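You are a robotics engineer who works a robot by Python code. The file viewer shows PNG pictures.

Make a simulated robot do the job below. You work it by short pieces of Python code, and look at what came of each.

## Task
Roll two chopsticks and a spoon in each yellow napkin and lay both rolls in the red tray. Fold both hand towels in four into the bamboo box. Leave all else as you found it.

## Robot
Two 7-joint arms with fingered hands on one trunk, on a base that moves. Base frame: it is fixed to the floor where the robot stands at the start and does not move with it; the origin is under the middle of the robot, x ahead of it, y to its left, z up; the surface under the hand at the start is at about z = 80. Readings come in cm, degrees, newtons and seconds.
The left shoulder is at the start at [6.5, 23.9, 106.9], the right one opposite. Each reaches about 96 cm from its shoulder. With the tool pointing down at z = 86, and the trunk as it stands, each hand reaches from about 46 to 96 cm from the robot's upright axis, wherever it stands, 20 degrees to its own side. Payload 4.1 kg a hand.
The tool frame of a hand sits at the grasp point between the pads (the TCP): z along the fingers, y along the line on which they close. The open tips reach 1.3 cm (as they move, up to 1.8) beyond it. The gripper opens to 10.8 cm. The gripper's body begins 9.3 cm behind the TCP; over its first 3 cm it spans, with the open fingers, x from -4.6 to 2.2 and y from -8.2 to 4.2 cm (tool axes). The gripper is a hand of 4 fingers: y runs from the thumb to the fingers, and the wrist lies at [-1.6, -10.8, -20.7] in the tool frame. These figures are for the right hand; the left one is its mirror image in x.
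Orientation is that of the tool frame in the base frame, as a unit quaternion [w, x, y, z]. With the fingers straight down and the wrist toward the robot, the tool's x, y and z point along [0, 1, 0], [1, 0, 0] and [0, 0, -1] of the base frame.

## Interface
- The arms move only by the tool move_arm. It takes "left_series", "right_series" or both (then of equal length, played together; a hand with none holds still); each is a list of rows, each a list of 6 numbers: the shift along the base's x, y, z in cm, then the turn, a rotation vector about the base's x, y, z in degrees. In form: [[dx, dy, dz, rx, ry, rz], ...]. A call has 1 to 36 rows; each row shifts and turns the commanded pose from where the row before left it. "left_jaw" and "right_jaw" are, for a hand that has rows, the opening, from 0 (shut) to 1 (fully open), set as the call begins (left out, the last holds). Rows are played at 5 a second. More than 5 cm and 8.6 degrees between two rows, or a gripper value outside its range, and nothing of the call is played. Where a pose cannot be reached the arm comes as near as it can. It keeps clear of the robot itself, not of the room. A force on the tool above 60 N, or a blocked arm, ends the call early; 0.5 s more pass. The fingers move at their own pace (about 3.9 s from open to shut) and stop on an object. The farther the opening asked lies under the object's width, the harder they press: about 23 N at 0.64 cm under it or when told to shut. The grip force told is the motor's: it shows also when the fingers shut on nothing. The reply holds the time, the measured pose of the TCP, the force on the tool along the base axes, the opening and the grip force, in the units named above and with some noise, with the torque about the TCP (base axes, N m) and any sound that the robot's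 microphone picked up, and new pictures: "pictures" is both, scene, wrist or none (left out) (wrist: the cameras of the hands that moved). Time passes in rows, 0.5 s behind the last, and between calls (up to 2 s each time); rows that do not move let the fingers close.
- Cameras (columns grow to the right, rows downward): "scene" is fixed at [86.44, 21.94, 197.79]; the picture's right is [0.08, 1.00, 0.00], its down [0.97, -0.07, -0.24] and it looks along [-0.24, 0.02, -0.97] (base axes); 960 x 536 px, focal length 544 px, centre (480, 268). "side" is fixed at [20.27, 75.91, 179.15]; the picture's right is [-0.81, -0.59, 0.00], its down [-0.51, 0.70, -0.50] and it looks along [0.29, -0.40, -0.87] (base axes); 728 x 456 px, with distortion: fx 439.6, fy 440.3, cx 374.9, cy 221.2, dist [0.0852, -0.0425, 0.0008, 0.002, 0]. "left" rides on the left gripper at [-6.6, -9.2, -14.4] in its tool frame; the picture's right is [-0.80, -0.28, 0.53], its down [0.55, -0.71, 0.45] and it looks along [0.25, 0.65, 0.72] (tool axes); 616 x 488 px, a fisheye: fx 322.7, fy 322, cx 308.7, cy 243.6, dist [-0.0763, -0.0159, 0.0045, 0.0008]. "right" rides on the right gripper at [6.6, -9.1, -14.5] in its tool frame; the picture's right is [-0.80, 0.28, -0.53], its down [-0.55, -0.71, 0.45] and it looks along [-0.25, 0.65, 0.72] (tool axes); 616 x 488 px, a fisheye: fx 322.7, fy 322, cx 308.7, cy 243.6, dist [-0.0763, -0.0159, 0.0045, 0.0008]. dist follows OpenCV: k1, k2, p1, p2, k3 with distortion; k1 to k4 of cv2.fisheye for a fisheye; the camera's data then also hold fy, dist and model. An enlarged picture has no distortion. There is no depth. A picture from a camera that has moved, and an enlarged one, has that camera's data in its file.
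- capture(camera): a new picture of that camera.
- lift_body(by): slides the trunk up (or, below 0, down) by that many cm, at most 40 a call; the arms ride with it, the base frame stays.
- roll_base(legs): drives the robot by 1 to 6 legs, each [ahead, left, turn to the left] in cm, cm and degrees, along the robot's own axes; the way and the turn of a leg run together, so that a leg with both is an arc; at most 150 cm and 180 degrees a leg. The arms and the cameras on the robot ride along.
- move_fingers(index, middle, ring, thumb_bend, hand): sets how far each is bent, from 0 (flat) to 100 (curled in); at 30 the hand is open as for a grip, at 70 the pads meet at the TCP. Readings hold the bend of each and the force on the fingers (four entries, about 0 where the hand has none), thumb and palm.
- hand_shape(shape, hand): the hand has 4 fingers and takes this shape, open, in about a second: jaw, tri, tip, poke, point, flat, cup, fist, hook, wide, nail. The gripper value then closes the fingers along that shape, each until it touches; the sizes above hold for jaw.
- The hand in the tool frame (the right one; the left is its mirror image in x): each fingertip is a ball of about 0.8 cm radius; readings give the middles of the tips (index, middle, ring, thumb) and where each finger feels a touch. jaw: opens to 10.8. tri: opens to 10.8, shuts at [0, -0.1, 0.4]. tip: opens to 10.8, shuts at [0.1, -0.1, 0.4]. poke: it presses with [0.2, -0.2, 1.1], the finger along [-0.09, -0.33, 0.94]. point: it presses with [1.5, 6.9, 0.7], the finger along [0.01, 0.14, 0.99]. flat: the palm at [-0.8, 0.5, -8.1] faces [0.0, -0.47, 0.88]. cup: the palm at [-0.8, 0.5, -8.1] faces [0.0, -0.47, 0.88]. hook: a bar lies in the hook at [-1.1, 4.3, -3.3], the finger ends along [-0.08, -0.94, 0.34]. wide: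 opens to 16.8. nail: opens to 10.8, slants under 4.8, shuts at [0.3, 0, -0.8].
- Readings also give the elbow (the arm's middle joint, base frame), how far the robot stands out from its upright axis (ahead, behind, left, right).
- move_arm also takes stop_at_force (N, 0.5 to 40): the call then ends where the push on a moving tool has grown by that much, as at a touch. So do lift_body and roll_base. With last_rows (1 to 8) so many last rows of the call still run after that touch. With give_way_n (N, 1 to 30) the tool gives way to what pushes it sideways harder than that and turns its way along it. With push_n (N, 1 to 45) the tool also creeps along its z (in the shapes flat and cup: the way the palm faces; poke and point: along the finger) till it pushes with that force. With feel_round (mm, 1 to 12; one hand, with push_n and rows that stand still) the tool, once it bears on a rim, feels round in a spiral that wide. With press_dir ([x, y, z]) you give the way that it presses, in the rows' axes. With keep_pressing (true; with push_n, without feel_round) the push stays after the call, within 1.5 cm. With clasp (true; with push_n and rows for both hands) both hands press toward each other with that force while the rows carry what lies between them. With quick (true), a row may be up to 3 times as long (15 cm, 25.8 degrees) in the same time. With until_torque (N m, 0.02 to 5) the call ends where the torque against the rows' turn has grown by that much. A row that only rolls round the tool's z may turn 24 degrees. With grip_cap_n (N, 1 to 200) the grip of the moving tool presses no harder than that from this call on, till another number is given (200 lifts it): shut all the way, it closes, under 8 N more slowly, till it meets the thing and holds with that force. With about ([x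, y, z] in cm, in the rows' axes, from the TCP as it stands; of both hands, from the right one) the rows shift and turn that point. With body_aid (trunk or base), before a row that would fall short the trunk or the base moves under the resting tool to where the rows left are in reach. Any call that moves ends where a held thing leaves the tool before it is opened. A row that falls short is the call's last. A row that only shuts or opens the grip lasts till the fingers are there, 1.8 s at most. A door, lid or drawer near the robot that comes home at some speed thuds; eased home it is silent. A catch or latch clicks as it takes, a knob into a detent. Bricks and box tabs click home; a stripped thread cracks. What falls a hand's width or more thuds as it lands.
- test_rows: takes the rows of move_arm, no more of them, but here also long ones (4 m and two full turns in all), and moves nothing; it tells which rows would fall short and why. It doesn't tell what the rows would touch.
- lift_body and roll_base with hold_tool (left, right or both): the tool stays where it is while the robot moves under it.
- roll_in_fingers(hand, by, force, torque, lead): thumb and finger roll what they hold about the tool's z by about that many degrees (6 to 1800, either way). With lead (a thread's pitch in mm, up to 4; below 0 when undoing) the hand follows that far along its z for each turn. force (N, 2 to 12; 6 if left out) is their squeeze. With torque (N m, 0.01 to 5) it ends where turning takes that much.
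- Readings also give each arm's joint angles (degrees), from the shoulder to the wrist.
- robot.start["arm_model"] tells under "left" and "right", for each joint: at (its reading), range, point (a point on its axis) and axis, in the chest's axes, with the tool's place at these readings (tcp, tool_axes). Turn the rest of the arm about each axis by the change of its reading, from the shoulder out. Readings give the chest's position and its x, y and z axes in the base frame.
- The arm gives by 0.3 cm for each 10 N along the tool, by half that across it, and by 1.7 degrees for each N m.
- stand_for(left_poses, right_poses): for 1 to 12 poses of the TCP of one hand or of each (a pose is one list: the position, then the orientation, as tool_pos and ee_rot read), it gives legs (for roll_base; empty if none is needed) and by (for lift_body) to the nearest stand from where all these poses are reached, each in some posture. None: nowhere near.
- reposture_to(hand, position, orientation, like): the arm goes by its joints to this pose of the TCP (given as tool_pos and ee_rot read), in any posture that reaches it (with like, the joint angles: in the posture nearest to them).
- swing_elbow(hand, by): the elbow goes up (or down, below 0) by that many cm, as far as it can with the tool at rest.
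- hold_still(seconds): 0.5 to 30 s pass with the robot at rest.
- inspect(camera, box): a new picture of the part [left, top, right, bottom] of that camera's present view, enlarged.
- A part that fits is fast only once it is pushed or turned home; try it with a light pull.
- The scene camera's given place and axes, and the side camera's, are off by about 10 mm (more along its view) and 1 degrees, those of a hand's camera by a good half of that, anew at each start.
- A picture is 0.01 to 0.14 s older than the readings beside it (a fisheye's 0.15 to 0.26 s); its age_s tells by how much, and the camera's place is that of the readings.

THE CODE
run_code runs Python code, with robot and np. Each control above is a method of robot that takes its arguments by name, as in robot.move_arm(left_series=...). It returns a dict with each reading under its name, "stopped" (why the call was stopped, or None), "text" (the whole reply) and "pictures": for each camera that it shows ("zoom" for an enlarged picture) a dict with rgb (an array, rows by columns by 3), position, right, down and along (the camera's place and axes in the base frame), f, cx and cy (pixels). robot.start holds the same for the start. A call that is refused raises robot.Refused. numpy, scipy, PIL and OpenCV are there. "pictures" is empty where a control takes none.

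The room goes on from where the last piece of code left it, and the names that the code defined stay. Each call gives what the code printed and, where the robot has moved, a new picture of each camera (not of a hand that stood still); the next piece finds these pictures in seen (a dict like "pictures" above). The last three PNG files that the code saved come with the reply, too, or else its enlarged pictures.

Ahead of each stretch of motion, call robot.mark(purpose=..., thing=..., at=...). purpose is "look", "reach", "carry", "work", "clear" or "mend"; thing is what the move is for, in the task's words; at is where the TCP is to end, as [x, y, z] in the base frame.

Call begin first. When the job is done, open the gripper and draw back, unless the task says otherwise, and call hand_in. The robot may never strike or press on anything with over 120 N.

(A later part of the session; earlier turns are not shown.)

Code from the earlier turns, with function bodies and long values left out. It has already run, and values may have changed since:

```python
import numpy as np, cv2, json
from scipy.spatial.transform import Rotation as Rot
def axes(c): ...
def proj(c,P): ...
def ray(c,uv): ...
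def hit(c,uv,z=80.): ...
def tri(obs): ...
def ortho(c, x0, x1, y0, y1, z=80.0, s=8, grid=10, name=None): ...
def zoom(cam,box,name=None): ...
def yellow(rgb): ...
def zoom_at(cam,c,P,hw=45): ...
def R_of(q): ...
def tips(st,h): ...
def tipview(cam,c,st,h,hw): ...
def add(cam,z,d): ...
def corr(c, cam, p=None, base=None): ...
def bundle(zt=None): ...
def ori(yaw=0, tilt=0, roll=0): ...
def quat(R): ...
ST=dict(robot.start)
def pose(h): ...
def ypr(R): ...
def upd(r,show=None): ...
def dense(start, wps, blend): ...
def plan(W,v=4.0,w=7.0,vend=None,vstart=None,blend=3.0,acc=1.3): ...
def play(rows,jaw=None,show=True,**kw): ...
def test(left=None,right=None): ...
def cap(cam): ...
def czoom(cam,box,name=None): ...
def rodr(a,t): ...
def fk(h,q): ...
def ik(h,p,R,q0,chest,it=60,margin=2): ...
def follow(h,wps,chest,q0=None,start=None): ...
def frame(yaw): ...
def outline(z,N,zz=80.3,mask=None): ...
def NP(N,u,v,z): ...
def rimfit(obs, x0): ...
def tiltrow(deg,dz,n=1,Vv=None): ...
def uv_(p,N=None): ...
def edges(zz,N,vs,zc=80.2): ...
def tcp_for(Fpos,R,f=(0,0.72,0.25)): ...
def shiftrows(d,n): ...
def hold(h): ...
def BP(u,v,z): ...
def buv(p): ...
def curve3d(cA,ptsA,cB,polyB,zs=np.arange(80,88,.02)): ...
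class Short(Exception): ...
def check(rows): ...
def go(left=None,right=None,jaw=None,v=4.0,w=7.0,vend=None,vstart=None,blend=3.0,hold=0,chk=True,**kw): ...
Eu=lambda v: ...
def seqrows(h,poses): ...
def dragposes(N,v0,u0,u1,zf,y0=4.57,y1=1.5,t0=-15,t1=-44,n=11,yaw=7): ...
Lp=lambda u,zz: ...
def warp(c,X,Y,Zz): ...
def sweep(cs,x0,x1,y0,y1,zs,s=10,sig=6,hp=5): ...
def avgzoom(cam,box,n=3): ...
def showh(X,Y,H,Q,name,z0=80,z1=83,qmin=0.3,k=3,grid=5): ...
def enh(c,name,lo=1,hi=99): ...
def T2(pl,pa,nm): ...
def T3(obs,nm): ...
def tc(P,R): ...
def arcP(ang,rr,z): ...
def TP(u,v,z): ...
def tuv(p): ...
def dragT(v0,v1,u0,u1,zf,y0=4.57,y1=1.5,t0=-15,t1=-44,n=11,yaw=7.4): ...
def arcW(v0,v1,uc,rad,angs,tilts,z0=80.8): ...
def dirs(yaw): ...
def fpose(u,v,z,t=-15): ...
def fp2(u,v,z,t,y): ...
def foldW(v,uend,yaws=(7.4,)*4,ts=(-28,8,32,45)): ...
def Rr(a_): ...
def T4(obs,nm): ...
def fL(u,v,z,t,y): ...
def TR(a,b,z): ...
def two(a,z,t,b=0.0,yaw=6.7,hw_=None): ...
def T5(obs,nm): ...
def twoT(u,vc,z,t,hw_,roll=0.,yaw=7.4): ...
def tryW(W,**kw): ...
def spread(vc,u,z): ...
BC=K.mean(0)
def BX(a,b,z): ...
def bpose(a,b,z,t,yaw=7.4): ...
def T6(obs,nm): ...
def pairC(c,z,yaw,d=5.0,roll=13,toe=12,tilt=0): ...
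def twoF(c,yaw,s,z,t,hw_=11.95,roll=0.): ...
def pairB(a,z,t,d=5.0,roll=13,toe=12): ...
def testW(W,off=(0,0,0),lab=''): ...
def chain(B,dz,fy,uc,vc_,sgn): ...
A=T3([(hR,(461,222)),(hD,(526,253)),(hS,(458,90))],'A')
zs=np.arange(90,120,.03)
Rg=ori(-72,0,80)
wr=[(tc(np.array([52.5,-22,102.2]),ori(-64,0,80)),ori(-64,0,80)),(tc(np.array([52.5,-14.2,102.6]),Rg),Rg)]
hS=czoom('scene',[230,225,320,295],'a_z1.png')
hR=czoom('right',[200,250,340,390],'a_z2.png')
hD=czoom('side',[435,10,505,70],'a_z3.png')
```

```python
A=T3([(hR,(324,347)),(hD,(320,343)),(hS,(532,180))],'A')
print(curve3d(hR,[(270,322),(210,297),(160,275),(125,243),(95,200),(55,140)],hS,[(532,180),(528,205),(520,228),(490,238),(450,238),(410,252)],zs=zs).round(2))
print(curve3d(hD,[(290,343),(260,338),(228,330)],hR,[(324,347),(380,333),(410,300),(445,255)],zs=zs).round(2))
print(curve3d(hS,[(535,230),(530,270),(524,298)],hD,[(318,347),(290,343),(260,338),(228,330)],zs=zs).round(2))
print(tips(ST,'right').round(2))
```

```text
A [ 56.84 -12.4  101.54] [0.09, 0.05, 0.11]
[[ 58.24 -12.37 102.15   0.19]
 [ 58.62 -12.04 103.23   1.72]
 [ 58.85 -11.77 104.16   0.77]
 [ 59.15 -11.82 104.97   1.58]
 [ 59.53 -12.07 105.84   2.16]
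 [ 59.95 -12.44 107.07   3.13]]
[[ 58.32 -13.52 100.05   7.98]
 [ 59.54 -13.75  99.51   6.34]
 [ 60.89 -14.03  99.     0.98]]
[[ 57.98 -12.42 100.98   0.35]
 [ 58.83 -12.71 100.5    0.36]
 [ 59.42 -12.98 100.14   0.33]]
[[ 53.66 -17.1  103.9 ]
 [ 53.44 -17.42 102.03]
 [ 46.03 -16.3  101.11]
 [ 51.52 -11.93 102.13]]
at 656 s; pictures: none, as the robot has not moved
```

```python
Rg=ori(-78,0,80); G=np.array([59.1,-12.5,101.9])
wr=[(tc(np.array([55.5,-12.5,102.2]),Rg),Rg),(tc(G,Rg),Rg)]
r=go(right=wr,v=1.3,vend=0.5,blend=1.5)
hR=czoom('right',[220,230,380,390],'a_z2.png')
hD=czoom('side',[435,10,505,70],'a_z3.png')
```

```text
t 657.9 right [58.78, -12.95, 101.98] ypr [-78.1   0.1  79.8] F [-3.8, -0.2, 0.6] w 4.18 g 0.2 ff [0.1, 0.0, 0.0, 0.0, 0.0, 0.0]
at 658 s; pictures: scene, right, side, a_z2.png, a_z3.png
```

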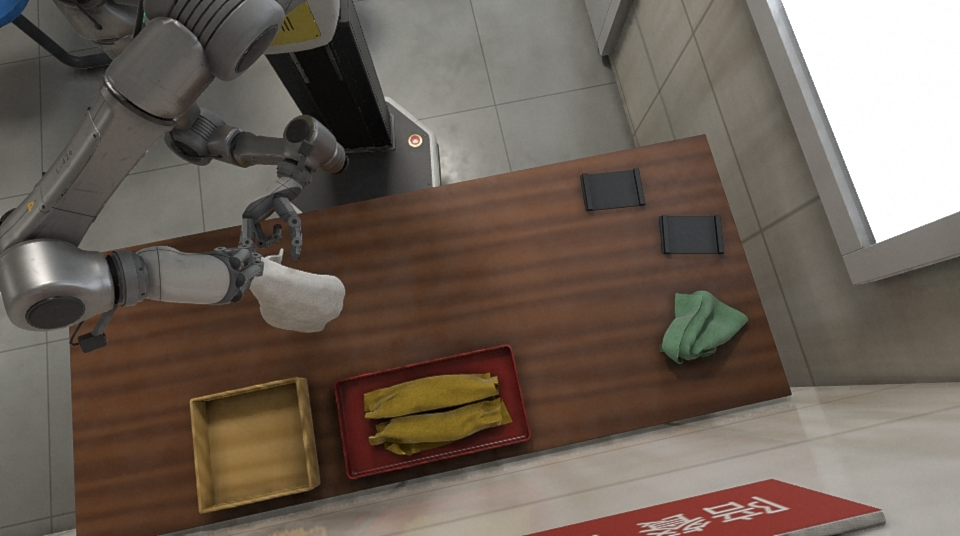

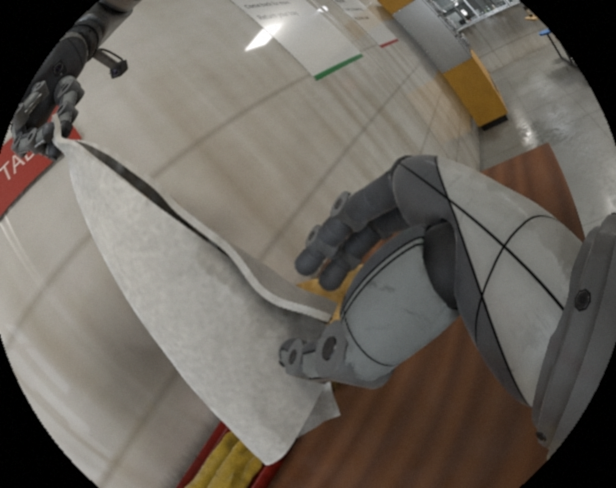

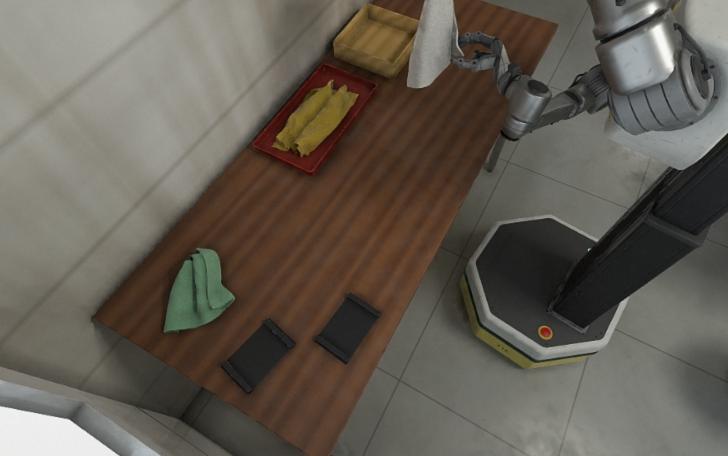

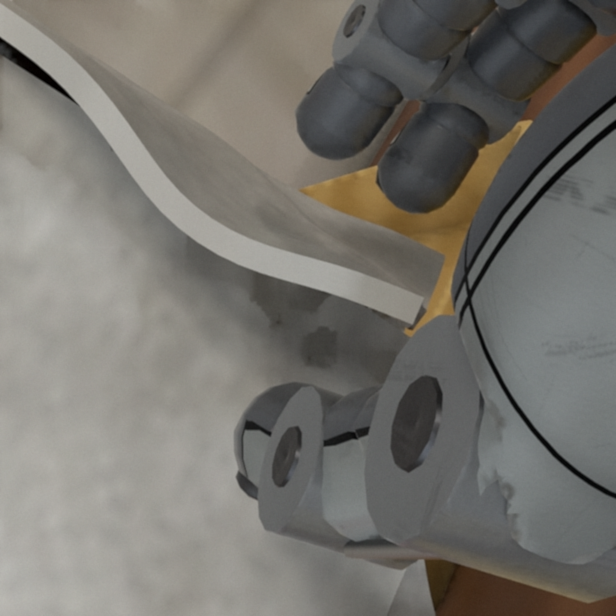

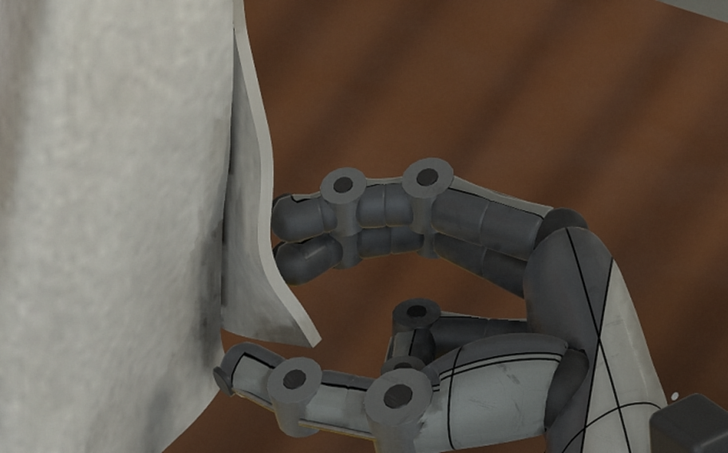

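```python
r=play({'right':[[0.15,0,-0.05,0,0,0]]*3+[[0.]*6]*6},jaw=0.0,grip_cap_n=14)
hR=czoom('right',[220,230,380,390],'a_z2.png')
print(np.linalg.norm(hold('left')-hold('right')),hold('left'),hold('right'))
fy=12; cF=TP(22.5,-27,0)
def spread2():
    m=np.array([62.0,-16.0,112.0]); d=np.array([0.0,0.68,0.73])*11.2
    Ra=ori(35,-15,10); Rb=ori(-30,-15,45)
    return [((tc(m+d,Ra),Ra),(tc(m-d,Rb),Rb)), twoF(cF,fy,-6.5,111,-25,hw_=11.6,roll=8)]
def chainW(c,fy):
    F=[twoF(c,fy,-6.5,108,-22,roll=8),twoF(c,fy,10,92.8,-8,roll=3),twoF(c,fy,-4.5,83.2,-45),twoF(c,fy,-10,88,-35)]
    py=fy-90
    return F+[pairC(c,92,(fy+py)/2,d=9,roll=8,toe=5),pairC(c,86,py),pairC(c,81.8,py),pairC(c,97,py),pairC((c*2+BC)/3,101,(py+7.4)/2,tilt=-10),pairB(6,95,-25),pairB(-3.5,85.5,-20)]
testW(spread2()+chainW(cF,fy),lab='chain')
```

```text
t 660.2 right [59.24, -12.9, 101.86] ypr [-78.    0.   79.8] F [-4.0, -0.2, 0.1] w 0.0 g 14.3 ff [0.0, 0.1, 0.0, 0.0, 0.0, 0.0]
22.0729498714537 [ 65.01765533  -9.97390234 122.97799698] [ 59.53371973 -12.4319595  101.73889339]
chain left: row 5, 6 (row 5: joint 6, 7 at its end (1 is at the shoulder); short by 2.3 cm and 5.0
at 662 s; pictures: scene, right, side, a_z2.png
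```

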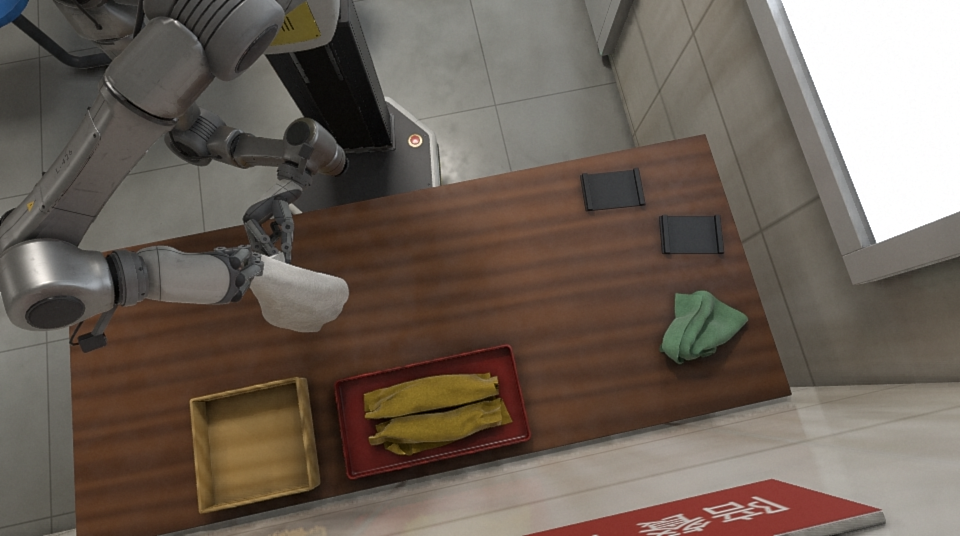

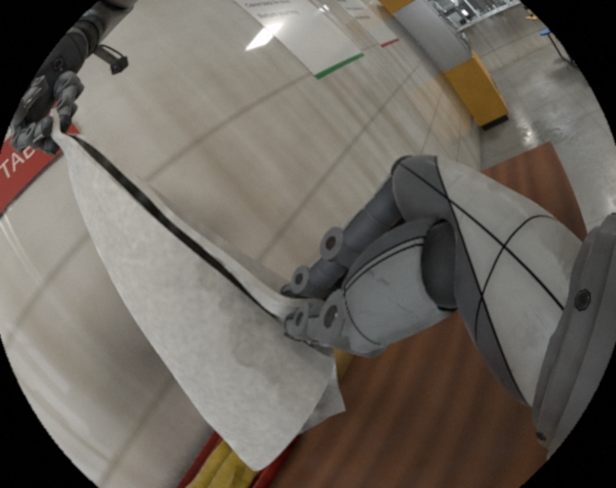

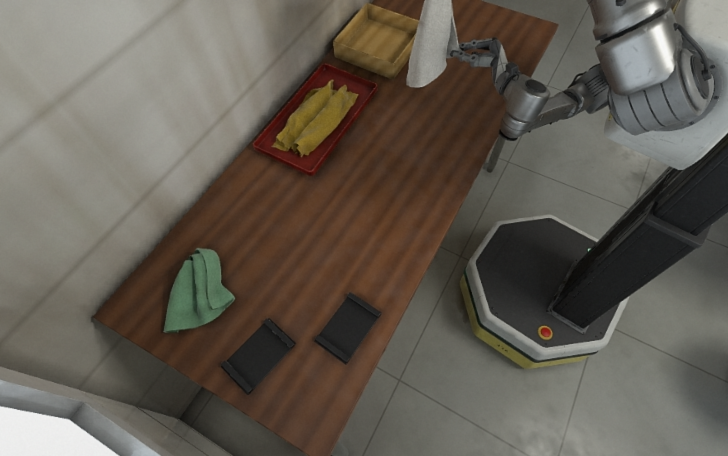

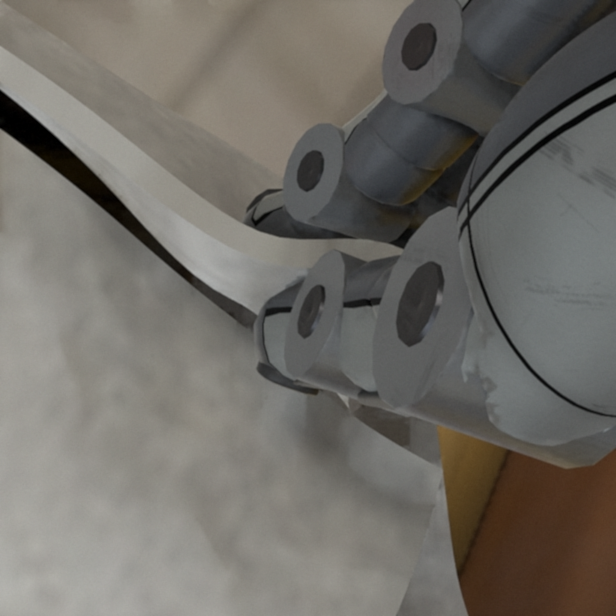

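```python
W=spread2(); W[1]=twoF(cF,fy,-6.5,111,-25,hw_=11.3,roll=8)
robot.mark(purpose='work',thing='white hand towel (spread it)',at=[float(x) for x in W[-1][1][0]])
r=go(left=[w[0] for w in W],right=[w[1] for w in W],v=2.5,w=6,vstart=0.6,vend=0.4,blend=8,hold=2)
print(ST['right_joint angles'],ST['left_joint angles'],ST['left_elbow'],ST['right_elbow'])
hS=czoom('scene',[140,220,340,340],'a_z1.png')
```

```text
t 667.0 left [57.69, -14.09, 111.6] ypr [ 12.1 -24.9  -8.2] F [2.3, -1.2, 0.5] w 0.0 g 13.8 ff [0.0, 0.0, 0.1, 0.1, 0.0, 0.0]
t 667.0 right [62.48, -36.4, 111.46] ypr [ 11.6 -24.9   8.5] F [-1.3, 1.0, 2.0] w 0.0 g 13.7 ff [0.0, 0.0, 0.0, 0.0, 0.0, 0.0]
[38.8, 87.5, -52.3, 142.5, 17.0, -41.9, 80.2] [127.5, 26.3, -119.6, 143.9, 50.7, -90.5, 172.5] [46.9, 6.6, 151.2] [26.1, -73.5, 126.5]
at 668 s; pictures: scene, right, left, side, a_z1.png
```

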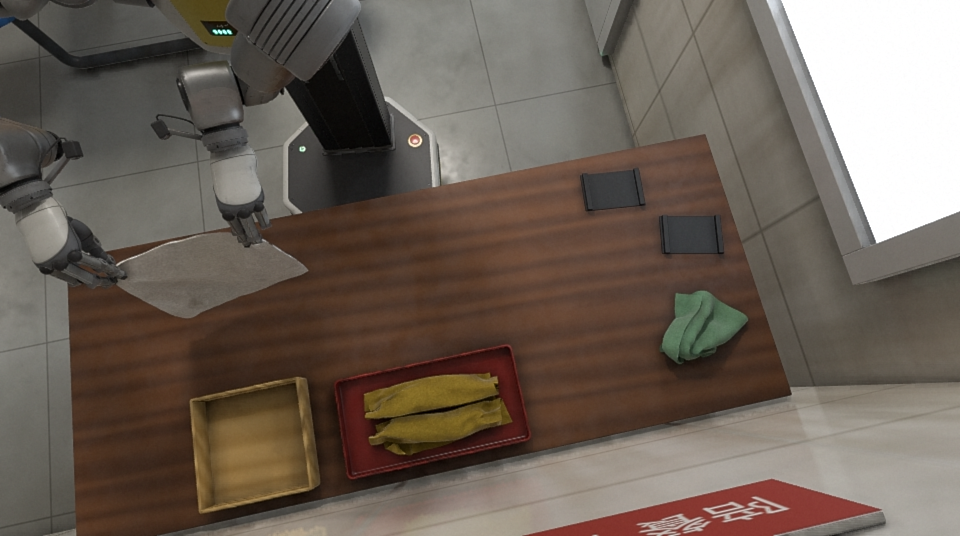

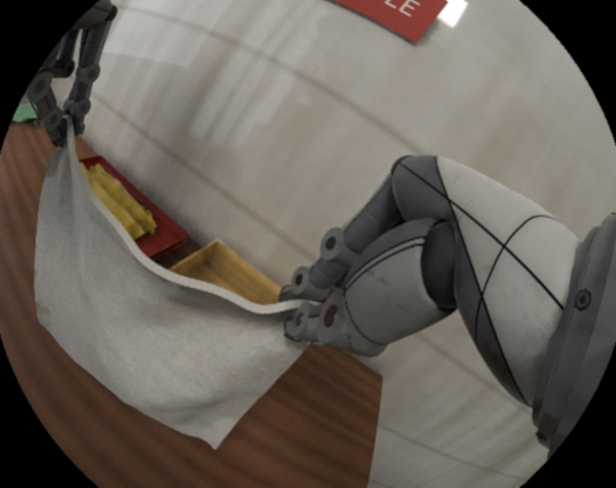

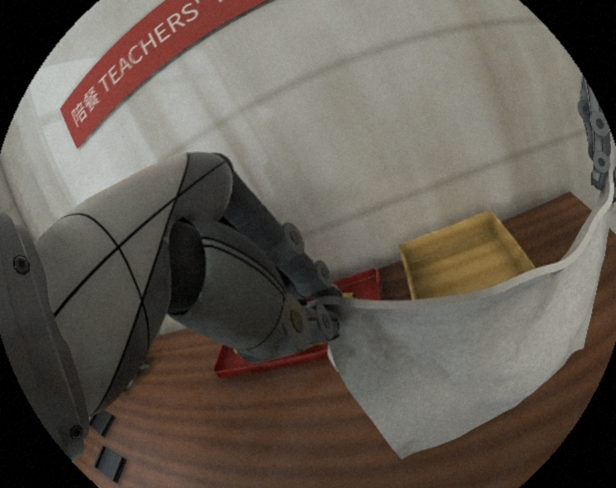

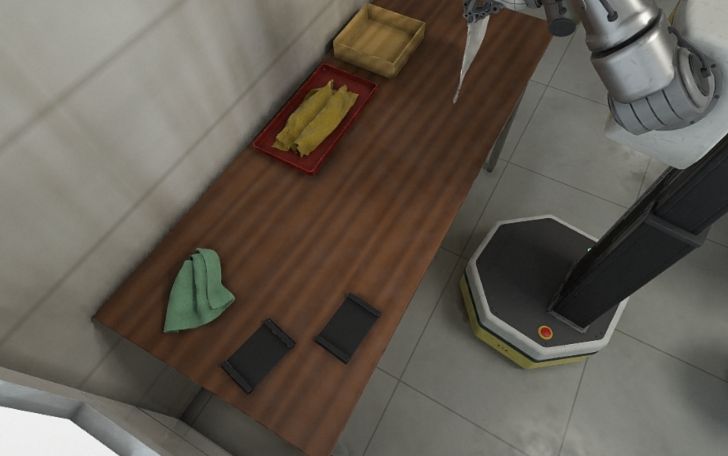

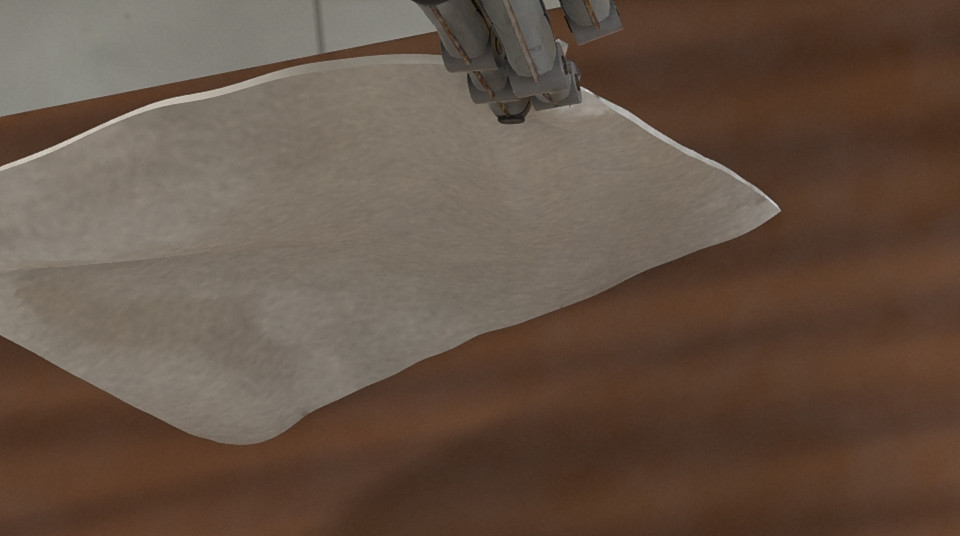

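```python
print(ST.keys())
for h in ['left','right']:
    p,R=pose(h); print(h,p.round(1),hold(h).round(1))
c=cap('scene'); s=cap('side')
from PIL import Image
Image.fromarray(c['rgb']).save('sc.png'); Image.fromarray(s['rgb']).save('sd.png')
```

```text
dict_keys(['stopped', 'text', 't', 'left_tool_pos', 'left_ee_rot', 'left_ft_force', 'left_wrist_torque', 'left_gripper_width', 'left_grasp_force', 'left_shape', 'left_bend', 'left_finger forces', 'left_fingertips', 'left_joint angles', 'left_elbow', 'right_tool_pos', 'right_ee_rot', 'right_ft_force', 'right_wrist_torque', 'right_gripper_width', 'right_grasp_force', 'right_shape', 'right_bend', 'right_finger forces', 'right_fingertips', 'right_joint angles', 'right_elbow', 'trunk travel left (down, up)', 'robot x, y, heading', 'stands out', 'chest position', 'chest axes', 'pictures', 'arm_model', 'left_mean force', 'right_mean force', "left joints allow a turn about the tool's z of", 'left_touch', "right joints allow a turn about the tool's z of", 'right_touch', 'stopped in row 2 (right hand)', 'stopped in row 4 (right hand)', 'right hand out of reach, approached as far as the arm can', 'stopped in row 3 (right hand)'])
left [ 57.7 -14.1 111.6] [ 57.5 -14.2 111.1]
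right [ 62.5 -36.4 111.5] [ 62.3 -36.4 110.9]
at 669 s; pictures: sc.png, sd.png
```

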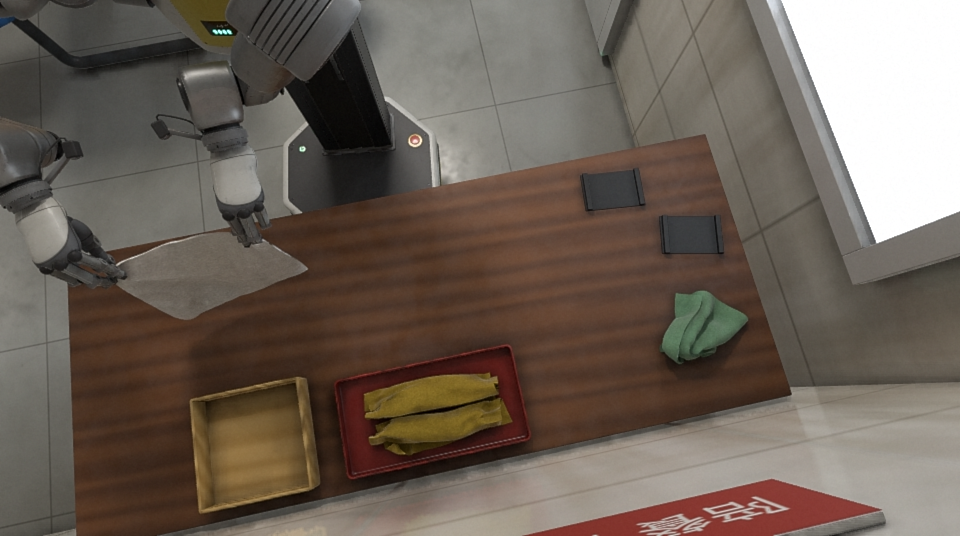

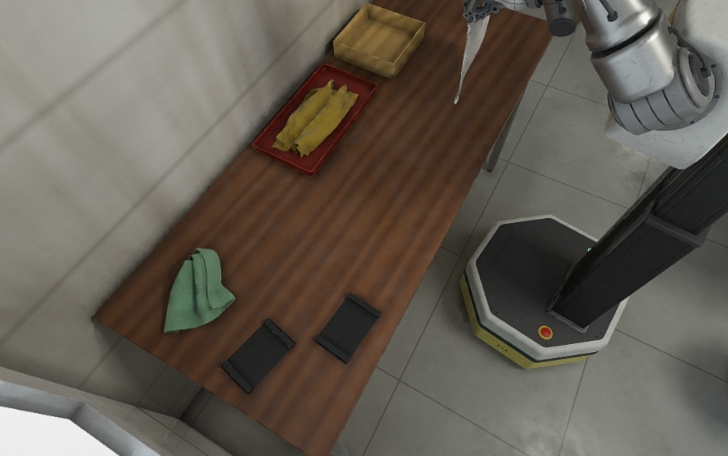

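```python
print(cF, BC, fy)
print(ST['left_joint angles'],ST['left_elbow'],ST['right_joint angles'],ST['right_elbow'])
W=chainW(cF,fy)
testW(W[:4],lab='fold1'); testW(W,lab='all')
a={}
for i,h in enumerate(('left','right')):
    a[h+'_series']=seqrows(h,[(w[i][0],w[i][1]) for w in W[:4]])
print(robot.test_rows(**a)['text'])
am=robot.start['arm_model']['left']
print(am)
```

```text
[ 66.26591451 -23.88172132   0.        ] [ 91.5525 -23.98     0.    ] 12
[127.5, 26.3, -119.6, 143.9, 50.7, -90.5, 172.5] [46.9, 6.6, 151.2] [38.8, 87.5, -52.3, 142.5, 17.0, -41.9, 80.2] [26.1, -73.5, 126.5]
fold1 left: row 3, 4 (row 3: joint 6, 7 at its end (1 is at the shoulder); short by 2.2 cm and 5.0
all left: row 3, 4 (row 3: joint 6, 7 at its end (1 is at the shoulder); short by 2.2 cm and 5.0
left hand would fall short: row 3, 4 (row 3: joint 6, 7 at its end (1 is at the shoulder); short by 2.2 cm and 5.0 degrees; another posture of the arm reaches the last pose; with body_aid the robot looks for a place from which the rows are in reach)
left fingertips at the last pose, as now bent (base frame): [[55.0, -14.9, 88.4], [54.0, -13.2, 88.1], [48.9, -12.5, 93.9], [53.6, -14.5, 87.6]]
right fingertips at the last pose, as now bent (base frame): [[58.9, -36.5, 88.3], [59.5, -38.2, 88.3], [55.5, -41.0, 94.4], [58.3, -37.8, 87.6]]
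{'at': [-14.27, 76.48, 46.46, 129.54, 82.73, -90.18, 26.18], 'range': [[-66.0, 170.0], [-23.0, 147.0], [-147.0, 147.0], [2.0, 144.0], [-164.0, 164.0], [-115.0, 115.0], [-172.0, 172.0]], 'point': [[6.67, 16.35, 0.08], [6.13, 23.69, 0.16], [4.69, 34.81, -2.34], [3.92, 61.47, -6.5], [12.78, 59.59, -0.21], [31.05, 55.48, 13.78], [34.39, 55.5, 9.41]], 'axis': [[0.0009, -0.9548, -0.2974], [0.9699, 0.0733, -0.2324], [0.1253, -0.968, 0.2173], [0.559, -0.1121, -0.8216], [-0.7119, 0.4432, -0.5448], [-0.3511, -0.8964, -0.2706], [-0.606, -0.0028, 0.7955]], 'slides': [False, False, False, False, False, False, False], 'tcp': [41.98, 53.93, -6.86], 'tool_axes': [[0.0002, 1.0, 0.0036], [1.0, -0.0002, 0.0052], [0.0052, 0.0036, -1.0]]}
at 669 s; pictures: scene, side
```

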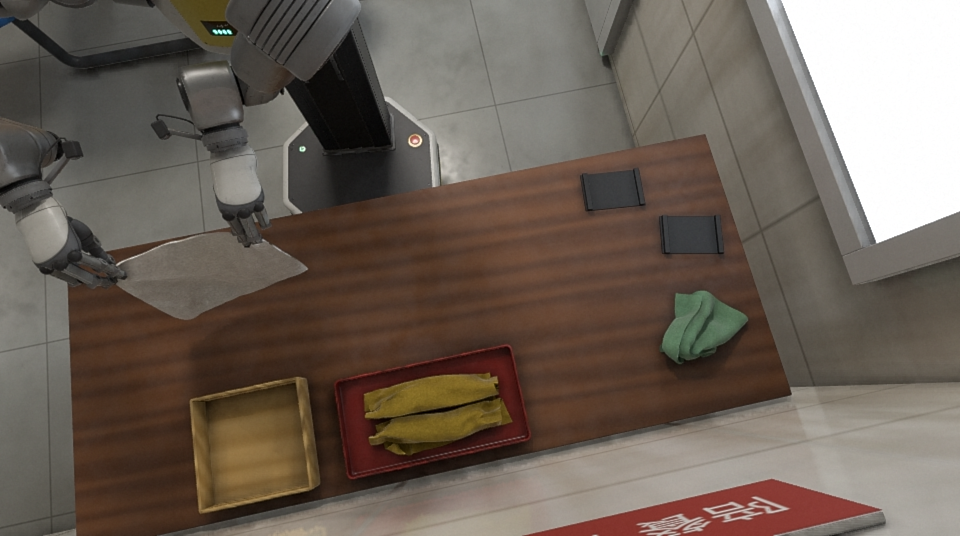

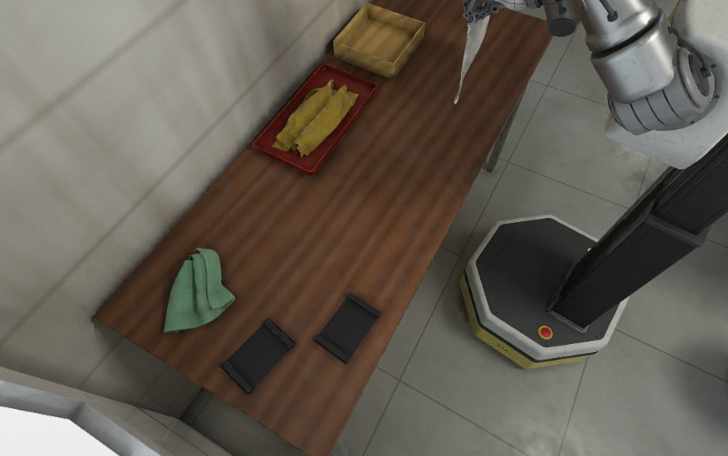

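```python
chest=np.array(ST['chest position']); print(chest, ST['chest axes'])
def nullcurve(h,q,step=3,n=200):
    rg=np.array(robot.start['arm_model'][h]['range'])
    out={}
    for sg in (1,-1):
        qq=np.array(q,float); prev=None; L=[]
        x0,R0_,_,_=fk(h,qq)
        for k in range(n):
            def J(qq):
                x,Rx,_,_=fk(h,qq); Jm=np.zeros((6,7))
                for i in range(7):
                    d=qq.copy(); d[i]+=0.01; x2,R2,_,_=fk(h,d)
                    Jm[:3,i]=(x2-x)/0.01; Jm[3:,i]=Rot.from_matrix(R2@Rx.T).as_rotvec(degrees=True)/0.01
                return x,Rx,Jm
            x,Rx,Jm=J(qq); nv=np.linalg.svd(Jm)[2][-1]
            if prev is None: nv*=sg
            elif nv@prev<0: nv=-nv
            prev=nv; qq=qq+nv*step
            x,Rx,Jm=J(qq); e=np.r_[x0-x,Rot.from_matrix(R0_@Rx.T).as_rotvec(degrees=True)]; qq=qq+np.linalg.pinv(Jm)@e
            viol=np.maximum(0,np.maximum(rg[:,0]-qq,qq-rg[:,1]))
            L.append((qq.copy(),viol.max()))
            if viol.max()>12: break
        out[sg]=L
    return out
o=nullcurve('left',ST['left_joint angles'])
for sg in o:
    print(sg)
    for q_,v_ in o[sg][::5]:
        print(q_.round(0),round(v_,1),(fk('left',q_)[3] if False else ''))
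```

```text
[  7.28 -13.1  125.79] [[1.0, -0.0023, -0.0032], [0.0023, 1.0, 0.0018], [0.0032, -0.0018, 1.0]]
1
[ 129.   26. -121.  144.   51.  -89.  174.] 1.6 
[ 137.   22. -127.  144.   51.  -80.  179.] 7.1 
[ 144.   17. -133.  143.   51.  -71.  185.] 12.8 
-1
[ 126.   27. -118.  144.   50.  -92.  171.] 0.0 
[ 117.   30. -112.  144.   49. -100.  166.] 0.0 
[ 109.   31. -105.  144.   47. -108.  160.] 0.0 
[ 100.   31.  -98.  143.   43. -116.  153.] 0.6 
[  92.   30.  -92.  143.   38. -122.  146.] 7.0 
[  84.   29.  -86.  142.   32. -127.  138.] 12.4
at 669 s; pictures: none, as the robot has not moved
```

```python
W=chainW(cF,fy)
q=follow('left',[W[0][0],W[1][0]],chest)
o=nullcurve('left',q)
for sg in o:
    print(sg)
    for q_,v_ in o[sg][::6]:
        print(q_.round(0),round(v_,1),(fk('left',q_)[2][3]+chest).round(0))
# all IK families at release pose
rng=np.random.default_rng(0); rg=np.array(robot.start['arm_model']['left']['range'])
for k in (2,6):
    S=[]
    for i in range(40):
        q0=rg[:,0]+(rg[:,1]-rg[:,0])*rng.random(7)
        q1,e,el=ik('left',W[k][0][0],W[k][0][1],q0,chest,it=100)
        if e<.1: S.append((q1.round(0),el.round(0)))
    S.sort(key=lambda t:t[1][2])
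    print('pose',k)
    for s_ in S: print(s_)
```

```text
left [ 57.61846212 -13.39375442 108.50921098] [ 12. -22.  -8.] err 0.5 [ 121.   27. -119.  142.   48.  -92.  170.] elbow [ 49.   8. 148.]
   left [73.87800999 -9.97275129 93.24809994] [12. -8. -3.] err 0.0 [ 103.   27. -129.  107.   43.  -62.  148.] elbow [ 54.  12. 136.]
1
[ 105.   26. -130.  107.   44.  -61.  149.] 0.0 [ 53.  11. 137.]
[ 112.   21. -140.  107.   45.  -52.  158.] 0.0 [ 52.   6. 140.]
[ 118.   14. -149.  107.   44.  -43.  167.] 1.7 [ 51.   1. 142.]
[ 122.    7. -157.  106.   42.  -35.  178.] 9.8 [ 49.  -3. 143.]
-1
[ 102.   28. -127.  107.   43.  -63.  146.] 0.0 [ 54.  12. 136.]
[  94.   32. -116.  107.   40.  -71.  138.] 0.0 [ 54.  16. 131.]
[  85.   34. -106.  107.   37.  -78.  130.] 0.0 [ 54.  19. 126.]
[ 76.  34. -95. 106.  32. -84. 122.] 0.0 [ 53.  20. 121.]
[ 68.  32. -84. 105.  27. -90. 113.] 0.0 [ 51.  21. 116.]
[ 60.  29. -74. 103.  20. -94. 104.] 0.0 [ 49.  21. 111.]
[ 52.  25. -65. 102.  13. -97.  94.] 0.0 [ 47.  19. 106.]
[ 46.  19. -56. 100.   5. -98.  85.] 0.0 [ 44.  17. 102.]
[ 40.  12. -47.  98.  -4. -98.  75.] 0.0 [42. 13. 99.]
[ 36.   5. -39.  96. -12. -97.  65.] 0.0 [39.  9. 96.]
[ 32.  -3. -30.  94. -21. -94.  55.] 0.0 [36.  5. 95.]
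[ 30. -12. -22.  92. -29. -89.  46.] 0.0 [34. -0. 95.]
[ 28. -21. -13.  90. -37. -84.  38.] 0.0 [32. -5. 95.]
[ 29. -29.  -3.  89. -45. -77.  31.] 6.3 [ 30. -10.  97.]
pose 2
(array([   4.,    4.,  -51.,  112.,  111.,   75., -109.]), array([19., 11., 88.]))
(array([ -1.,  -2., -50.,  89., -83., -67.,  92.]), array([15.,  7., 88.]))
(array([  2.,   1., -54.,  89., -79., -71.,  93.]), array([17.,  9., 88.]))
(array([ 11.,   7., -65.,  90., -69., -83.,  97.]), array([23., 12., 89.]))
(array([ 15.,   9., -69.,  90., -65., -88.,  98.]), array([25., 13., 89.]))
(array([ -18.,  -21.,  -28.,   89., -112.,  -37.,   97.]), array([ 7., -5., 91.]))
(array([ -18.,  -21.,  -28.,   89., -112.,  -37.,   97.]), array([ 7., -5., 91.]))
(array([ -18.,  -20.,  -29.,   89., -110.,  -38.,   96.]), array([ 7., -4., 91.]))
(array([ -18.,  -21.,  -28.,   89., -112.,  -37.,   97.]), array([ 7., -5., 91.]))
(array([ -21.,  -21.,  -31.,  112.,   96.,   36., -119.]), array([ 5., -5., 92.]))
(array([ -21.,  -21.,  -31.,  112.,   96.,   36., -119.]), array([ 5., -5., 92.]))
(array([ 38.,  17., -80., 110., 136., 112., -86.]), array([39., 16., 97.]))
pose 6
(array([ 50., -10., -10.,  53.,  42., -87., -47.]), array([ 44.,  -1., 103.]))
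(array([ 51.,  -3., -23.,  56.,  54., -82., -42.]), array([ 45.,   2., 103.]))
(array([ 51., -16.,   4.,  51.,  29., -90., -54.]), array([ 43.,  -4., 104.]))
(array([ 53.,   2., -35.,  57.,  65., -77., -38.]), array([ 46.,   5., 104.]))
(array([ 59.,   6., -44.,  31., -95.,  68., 118.]), array([ 49.,   6., 108.]))
(array([ 60.,  11., -56.,  59.,  85., -64., -34.]), array([ 49.,   9., 108.]))
(array([ 61.,   8., -55.,  31., -84.,  65., 118.]), array([ 49.,   7., 109.]))
(array([ 63.,   9., -64.,  31., -75.,  62., 118.]), array([ 50.,   7., 110.]))
(array([ 66.,  11., -77.,  33., -61.,  58., 117.]), array([ 51.,   8., 111.]))
(array([ 68.,  12., -85.,  34., -52.,  55., 116.]), array([ 51.,   8., 112.]))
(array([ 69.,  12., -88.,  34., -49.,  54., 115.]), array([ 51.,   8., 112.]))
(array([ 70.,  12., -92.,  35., -44.,  53., 114.]), array([ 52.,   8., 113.]))
(array([  79.,   13., -121.,   42.,   -8.,   44.,  103.]), array([ 53.,   7., 118.]))
(array([  89.,    8., -145.,   51.,   30.,   41.,   85.]), array([ 54.,   4., 122.]))
(array([  88.,    9., -142.,   50.,   25.,   41.,   87.]), array([ 54.,   4., 122.]))
(array([  93.,    1., -138.,   39., -162.,  -46.,  -76.]), array([ 52.,  -2., 124.]))
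at 669 s; pictures: none, as the robot has not moved
```

```python
def twoG(c,yaw,s,z,t,hw_=11.7,roll=0.,toeL=0.,toeR=0.):
    u_,v_=dirs(yaw); m=np.array([c[0],c[1],z])+u_*s
    Rl_=ori(yaw-toeL,t,-roll); Rr_=ori(yaw+toeR,t,roll)
    return (tc(m+v_*hw_,Rl_),Rl_),(tc(m-v_*hw_,Rr_),Rr_)
def chain2(c,fy,tl=-45,toe=0,roll=0):
    F=[twoG(c,fy,-6.5,108,-22,roll=8),twoG(c,fy,10,92.8,-8,roll=3),twoG(c,fy,4,91.6,-22,toeL=toe/2,roll=roll/2),twoG(c,fy,-4.5,83.2,tl,toeL=toe,roll=roll),twoG(c,fy,-8,83.5,tl,toeL=toe,roll=roll),twoG(c,fy,-10,88,tl+10,toeL=toe,roll=roll)]
    py=fy-90
    return F+[pairC(c,92,(fy+py)/2,d=9,roll=8,toe=5),pairC(c,86,py),pairC(c,81.8,py),pairC(c,97,py),pairC((c*2+BC)/3,101,(py+7.4)/2,tilt=-10),pairB(6,95,-25),pairB(-3.5,85.5,-20)]
for tl in(-45,-38,-30):
  for toe in(0,10):
    for roll in (0,10):
      for dz in (0,10):
        testW(chain2(cF,fy,tl,toe,roll),off=(0,0,dz),lab=f'tl{tl} toe{toe} roll{roll} dz{dz}')
```

```text
tl-45 toe0 roll0 dz0 left: row 4, 5, 6 (row 4: joint 6, 7 at its end (1 is at the shoulder); short by 2.5 cm and 5.0
tl-45 toe0 roll0 dz10 left: row 4, 5, 6 (row 4: joint 6, 7 at its end (1 is at the shoulder); short by 3.1 cm and 6.0
tl-45 toe0 roll10 dz0 OK
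tl-45 toe0 roll10 dz10 left: row 4, 5, 6 (row 4: joint 6, 7 at its end (1 is at the shoulder); short by 3.0 cm and 6.0
tl-45 toe10 roll0 dz0 OK
tl-45 toe10 roll0 dz10 left: row 4, 5, 6 (row 4: joint 6, 7 at its end (1 is at the shoulder); short by 1.8 cm and 4.0
tl-45 toe10 roll10 dz0 OK
tl-45 toe10 roll10 dz10 OK
tl-38 toe0 roll0 dz0 left: row 5, 6 (row 5: joint 6, 7 at its end (1 is at the shoulder); short by 3.5 cm and 0.0
tl-38 toe0 roll0 dz10 left: row 4, 5, 6 (row 4: joint 6, 7 at its end (1 is at the shoulder); short by 0.9 cm and 1.0
tl-38 toe0 roll10 dz0 OK
tl-38 toe0 roll10 dz10 left: row 4, 5, 6 (row 4: joint 6, 7 at its end (1 is at the shoulder); short by 0.8 cm and 1.0
tl-38 toe10 roll0 dz0 OK
tl-38 toe10 roll0 dz10 left: row 5 (row 5: joint 6, 7 at its end (1 is at the shoulder); short by 2.2 cm and 0.0
tl-38 toe10 roll10 dz0 OK
tl-38 toe10 roll10 dz10 OK
tl-30 toe0 roll0 dz0 OK
tl-30 toe0 roll0 dz10 OK
tl-30 toe0 roll10 dz0 OK
tl-30 toe0 roll10 dz10 OK
tl-30 toe10 roll0 dz0 OK
tl-30 toe10 roll0 dz10 OK
tl-30 toe10 roll10 dz0 OK
tl-30 toe10 roll10 dz10 OK
at 669 s; pictures: scene, side
```

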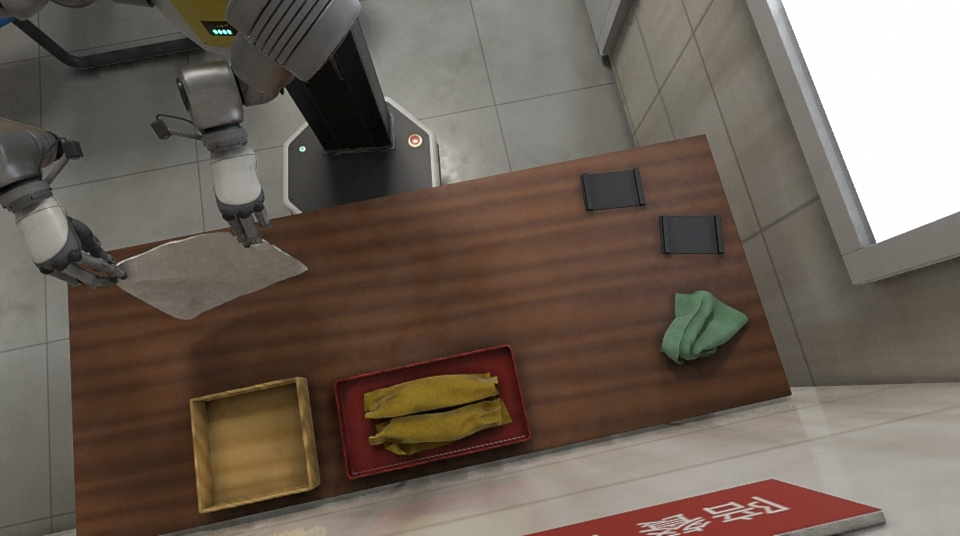

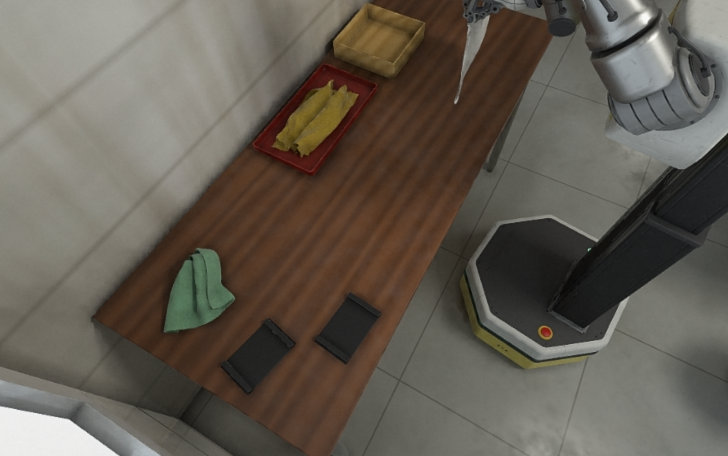

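```python
zs=czoom('scene',[90,200,330,340],'z1.png'); zd=czoom('side',[420,0,540,120],'z2.png')
print(zs['rgb'].shape,zd['rgb'].shape)
cl=cap('left'); cr=cap('right')
Image.fromarray(np.hstack([cl['rgb'],cr['rgb']])).save('z3.png')
```

```text
(536, 960, 3) (453, 728, 3)
at 669 s; pictures: z1.png, z2.png, z3.png
```

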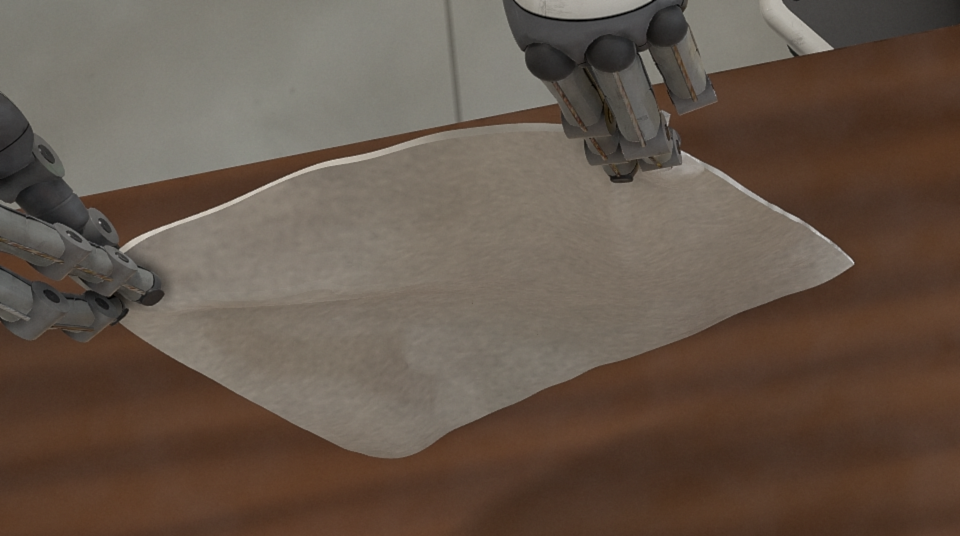

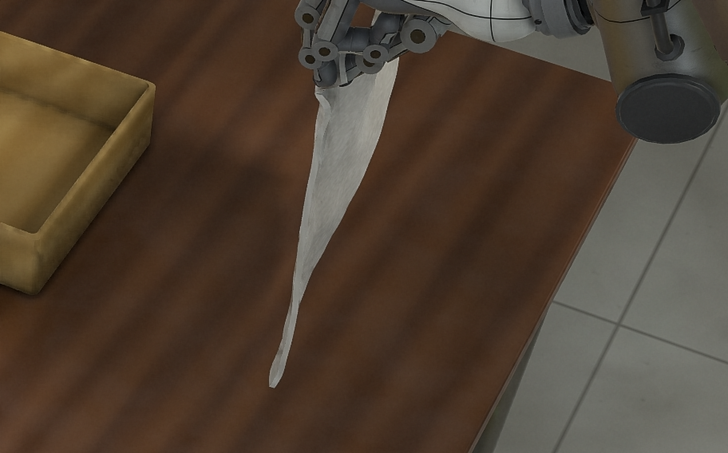

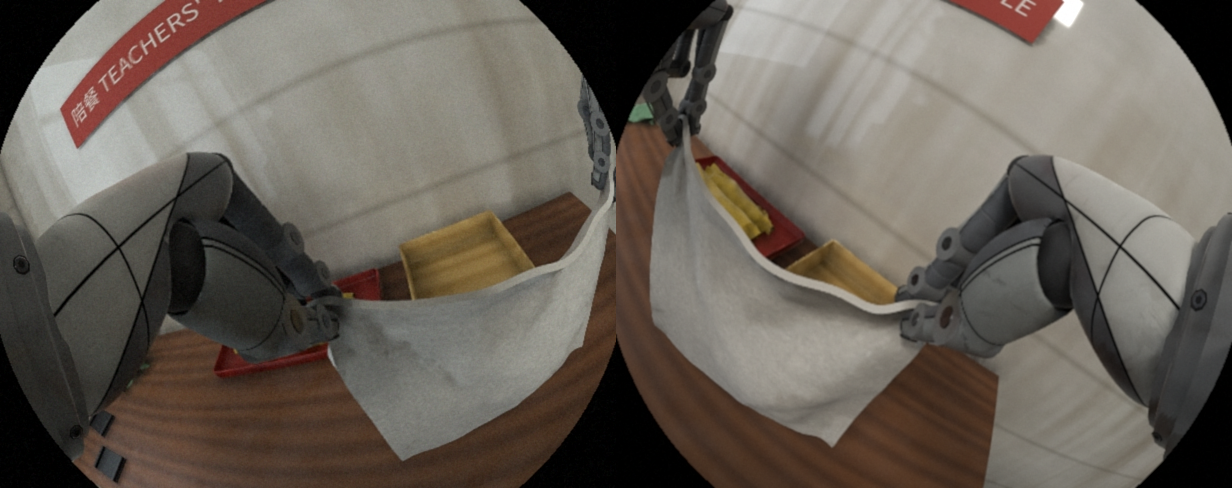

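```python
BL=T3([(zs,(853,263)),(zd,(274,387)),(cl,(403,460))],'BL')
BR=T3([(cl,(583,345)),(cr,(833-616,446))],'BR')
BR2=T3([(zs,(395,457)),(cr,(833-616,446))],'BR2')
u_,v_=dirs(fy)
def sv(P): d=np.array(P)-np.array([cF[0],cF[1],0]); return np.array([d@u_,d@v_,P[2]]).round(2)
print(sv(BL),sv(BR),sv(BR2),sv(hold('left')),sv(hold('right')))
```

```text
BL [ 56.65 -13.09  84.61] [0.24, 0.15, 0.17]
BR [ 64.71 -38.94  86.64] [0.01, 0.01]
BR2 [ 65.73 -38.73  84.02] [0.48, 0.48]
[-7.16 12.56 84.61] [ -4.65 -14.41  86.64] [ -3.61 -14.41  84.02] [ -6.55  11.25 111.08] [ -6.5  -11.45 110.93]
at 669 s; pictures: none, as the robot has not moved
```

```python
Wp=[twoG(cF,fy,-6.8,108.3,-22,hw_=11.5,roll=8),twoG(cF,fy,-3.3,105.4,-20,hw_=11.55,roll=7),twoG(cF,fy,0.5,102.2,-16,hw_=11.6,roll=6),twoG(cF,fy,10,92.8,-8,hw_=11.6,roll=3)]
robot.mark(purpose='work',thing='white hand towel (first fold)',at=[float(x) for x in Wp[-1][1][0]])
r=go(left=[w[0] for w in Wp],right=[w[1] for w in Wp],v=1.6,w=4,vstart=0.8,vend=0.7,hold=2)
print(ST['left_joint angles'],ST['left_elbow'])
```

```text
t 673.0 left [73.99, -10.31, 93.21] ypr [11.9 -8.2 -3.1] F [1.2, 1.0, -0.2] w 0.0 g 14.0 ff [0.0, 0.0, 0.1, 0.0, 0.0, 0.1]
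t 673.0 right [78.77, -32.96, 93.24] ypr [12.2 -8.4  2.9] F [-1.7, -0.1, 0.1] w 0.0 g 14.1 ff [0.0, 0.1, 0.0, 0.0, 0.0, 0.0]
[97.1, 30.4, -119.2, 107.7, 41.4, -70.0, 140.9] [53.9, 15.1, 132.8]
at 673 s; pictures: scene, right, left, side
```

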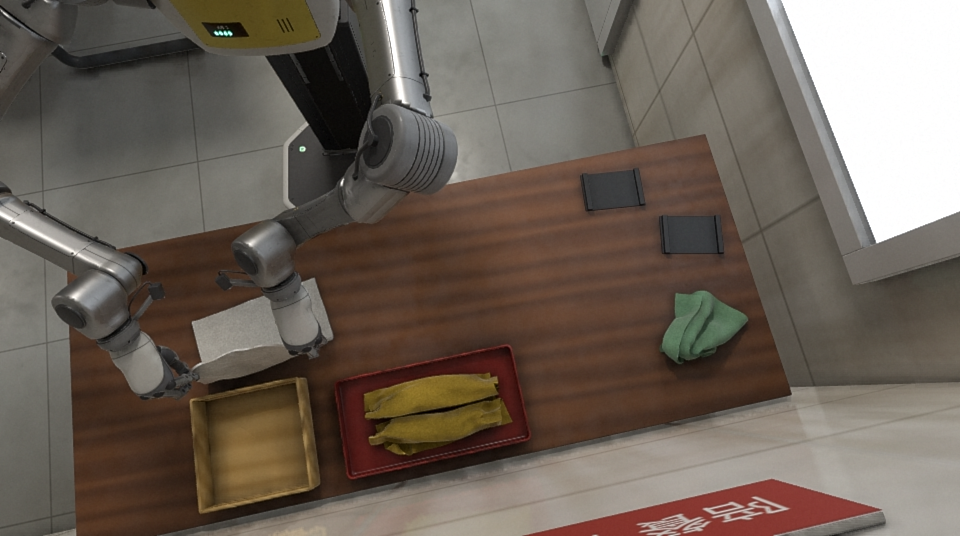

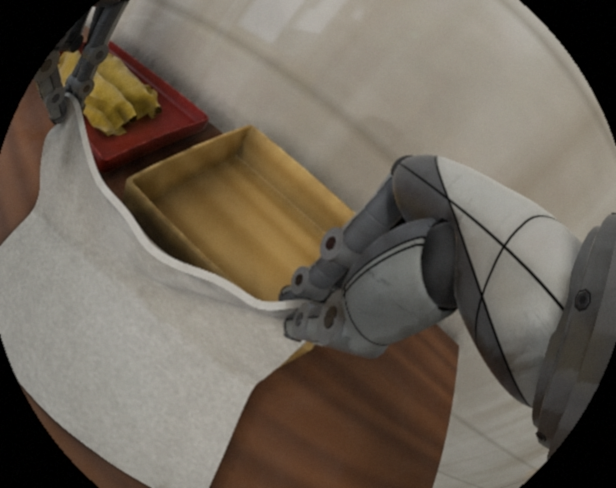

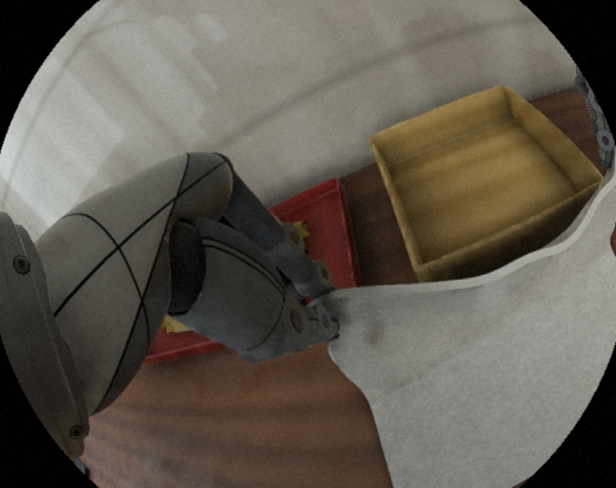

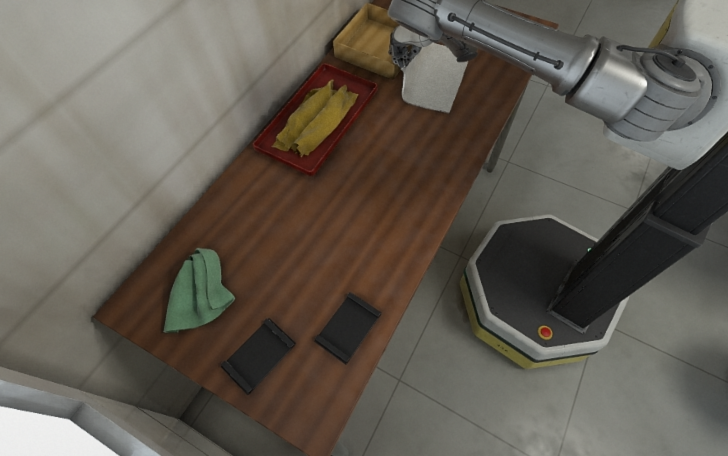

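```python
zs=czoom('scene',[160,260,380,400],'z1.png'); zd=czoom('side',[370,20,500,130],'z2.png')
cl=cap('left'); cr=cap('right')
Image.fromarray(np.hstack([cl['rgb'],cr['rgb']])).save('z3.png')
```

```text
at 673 s; pictures: z1.png, z2.png, z3.png
```

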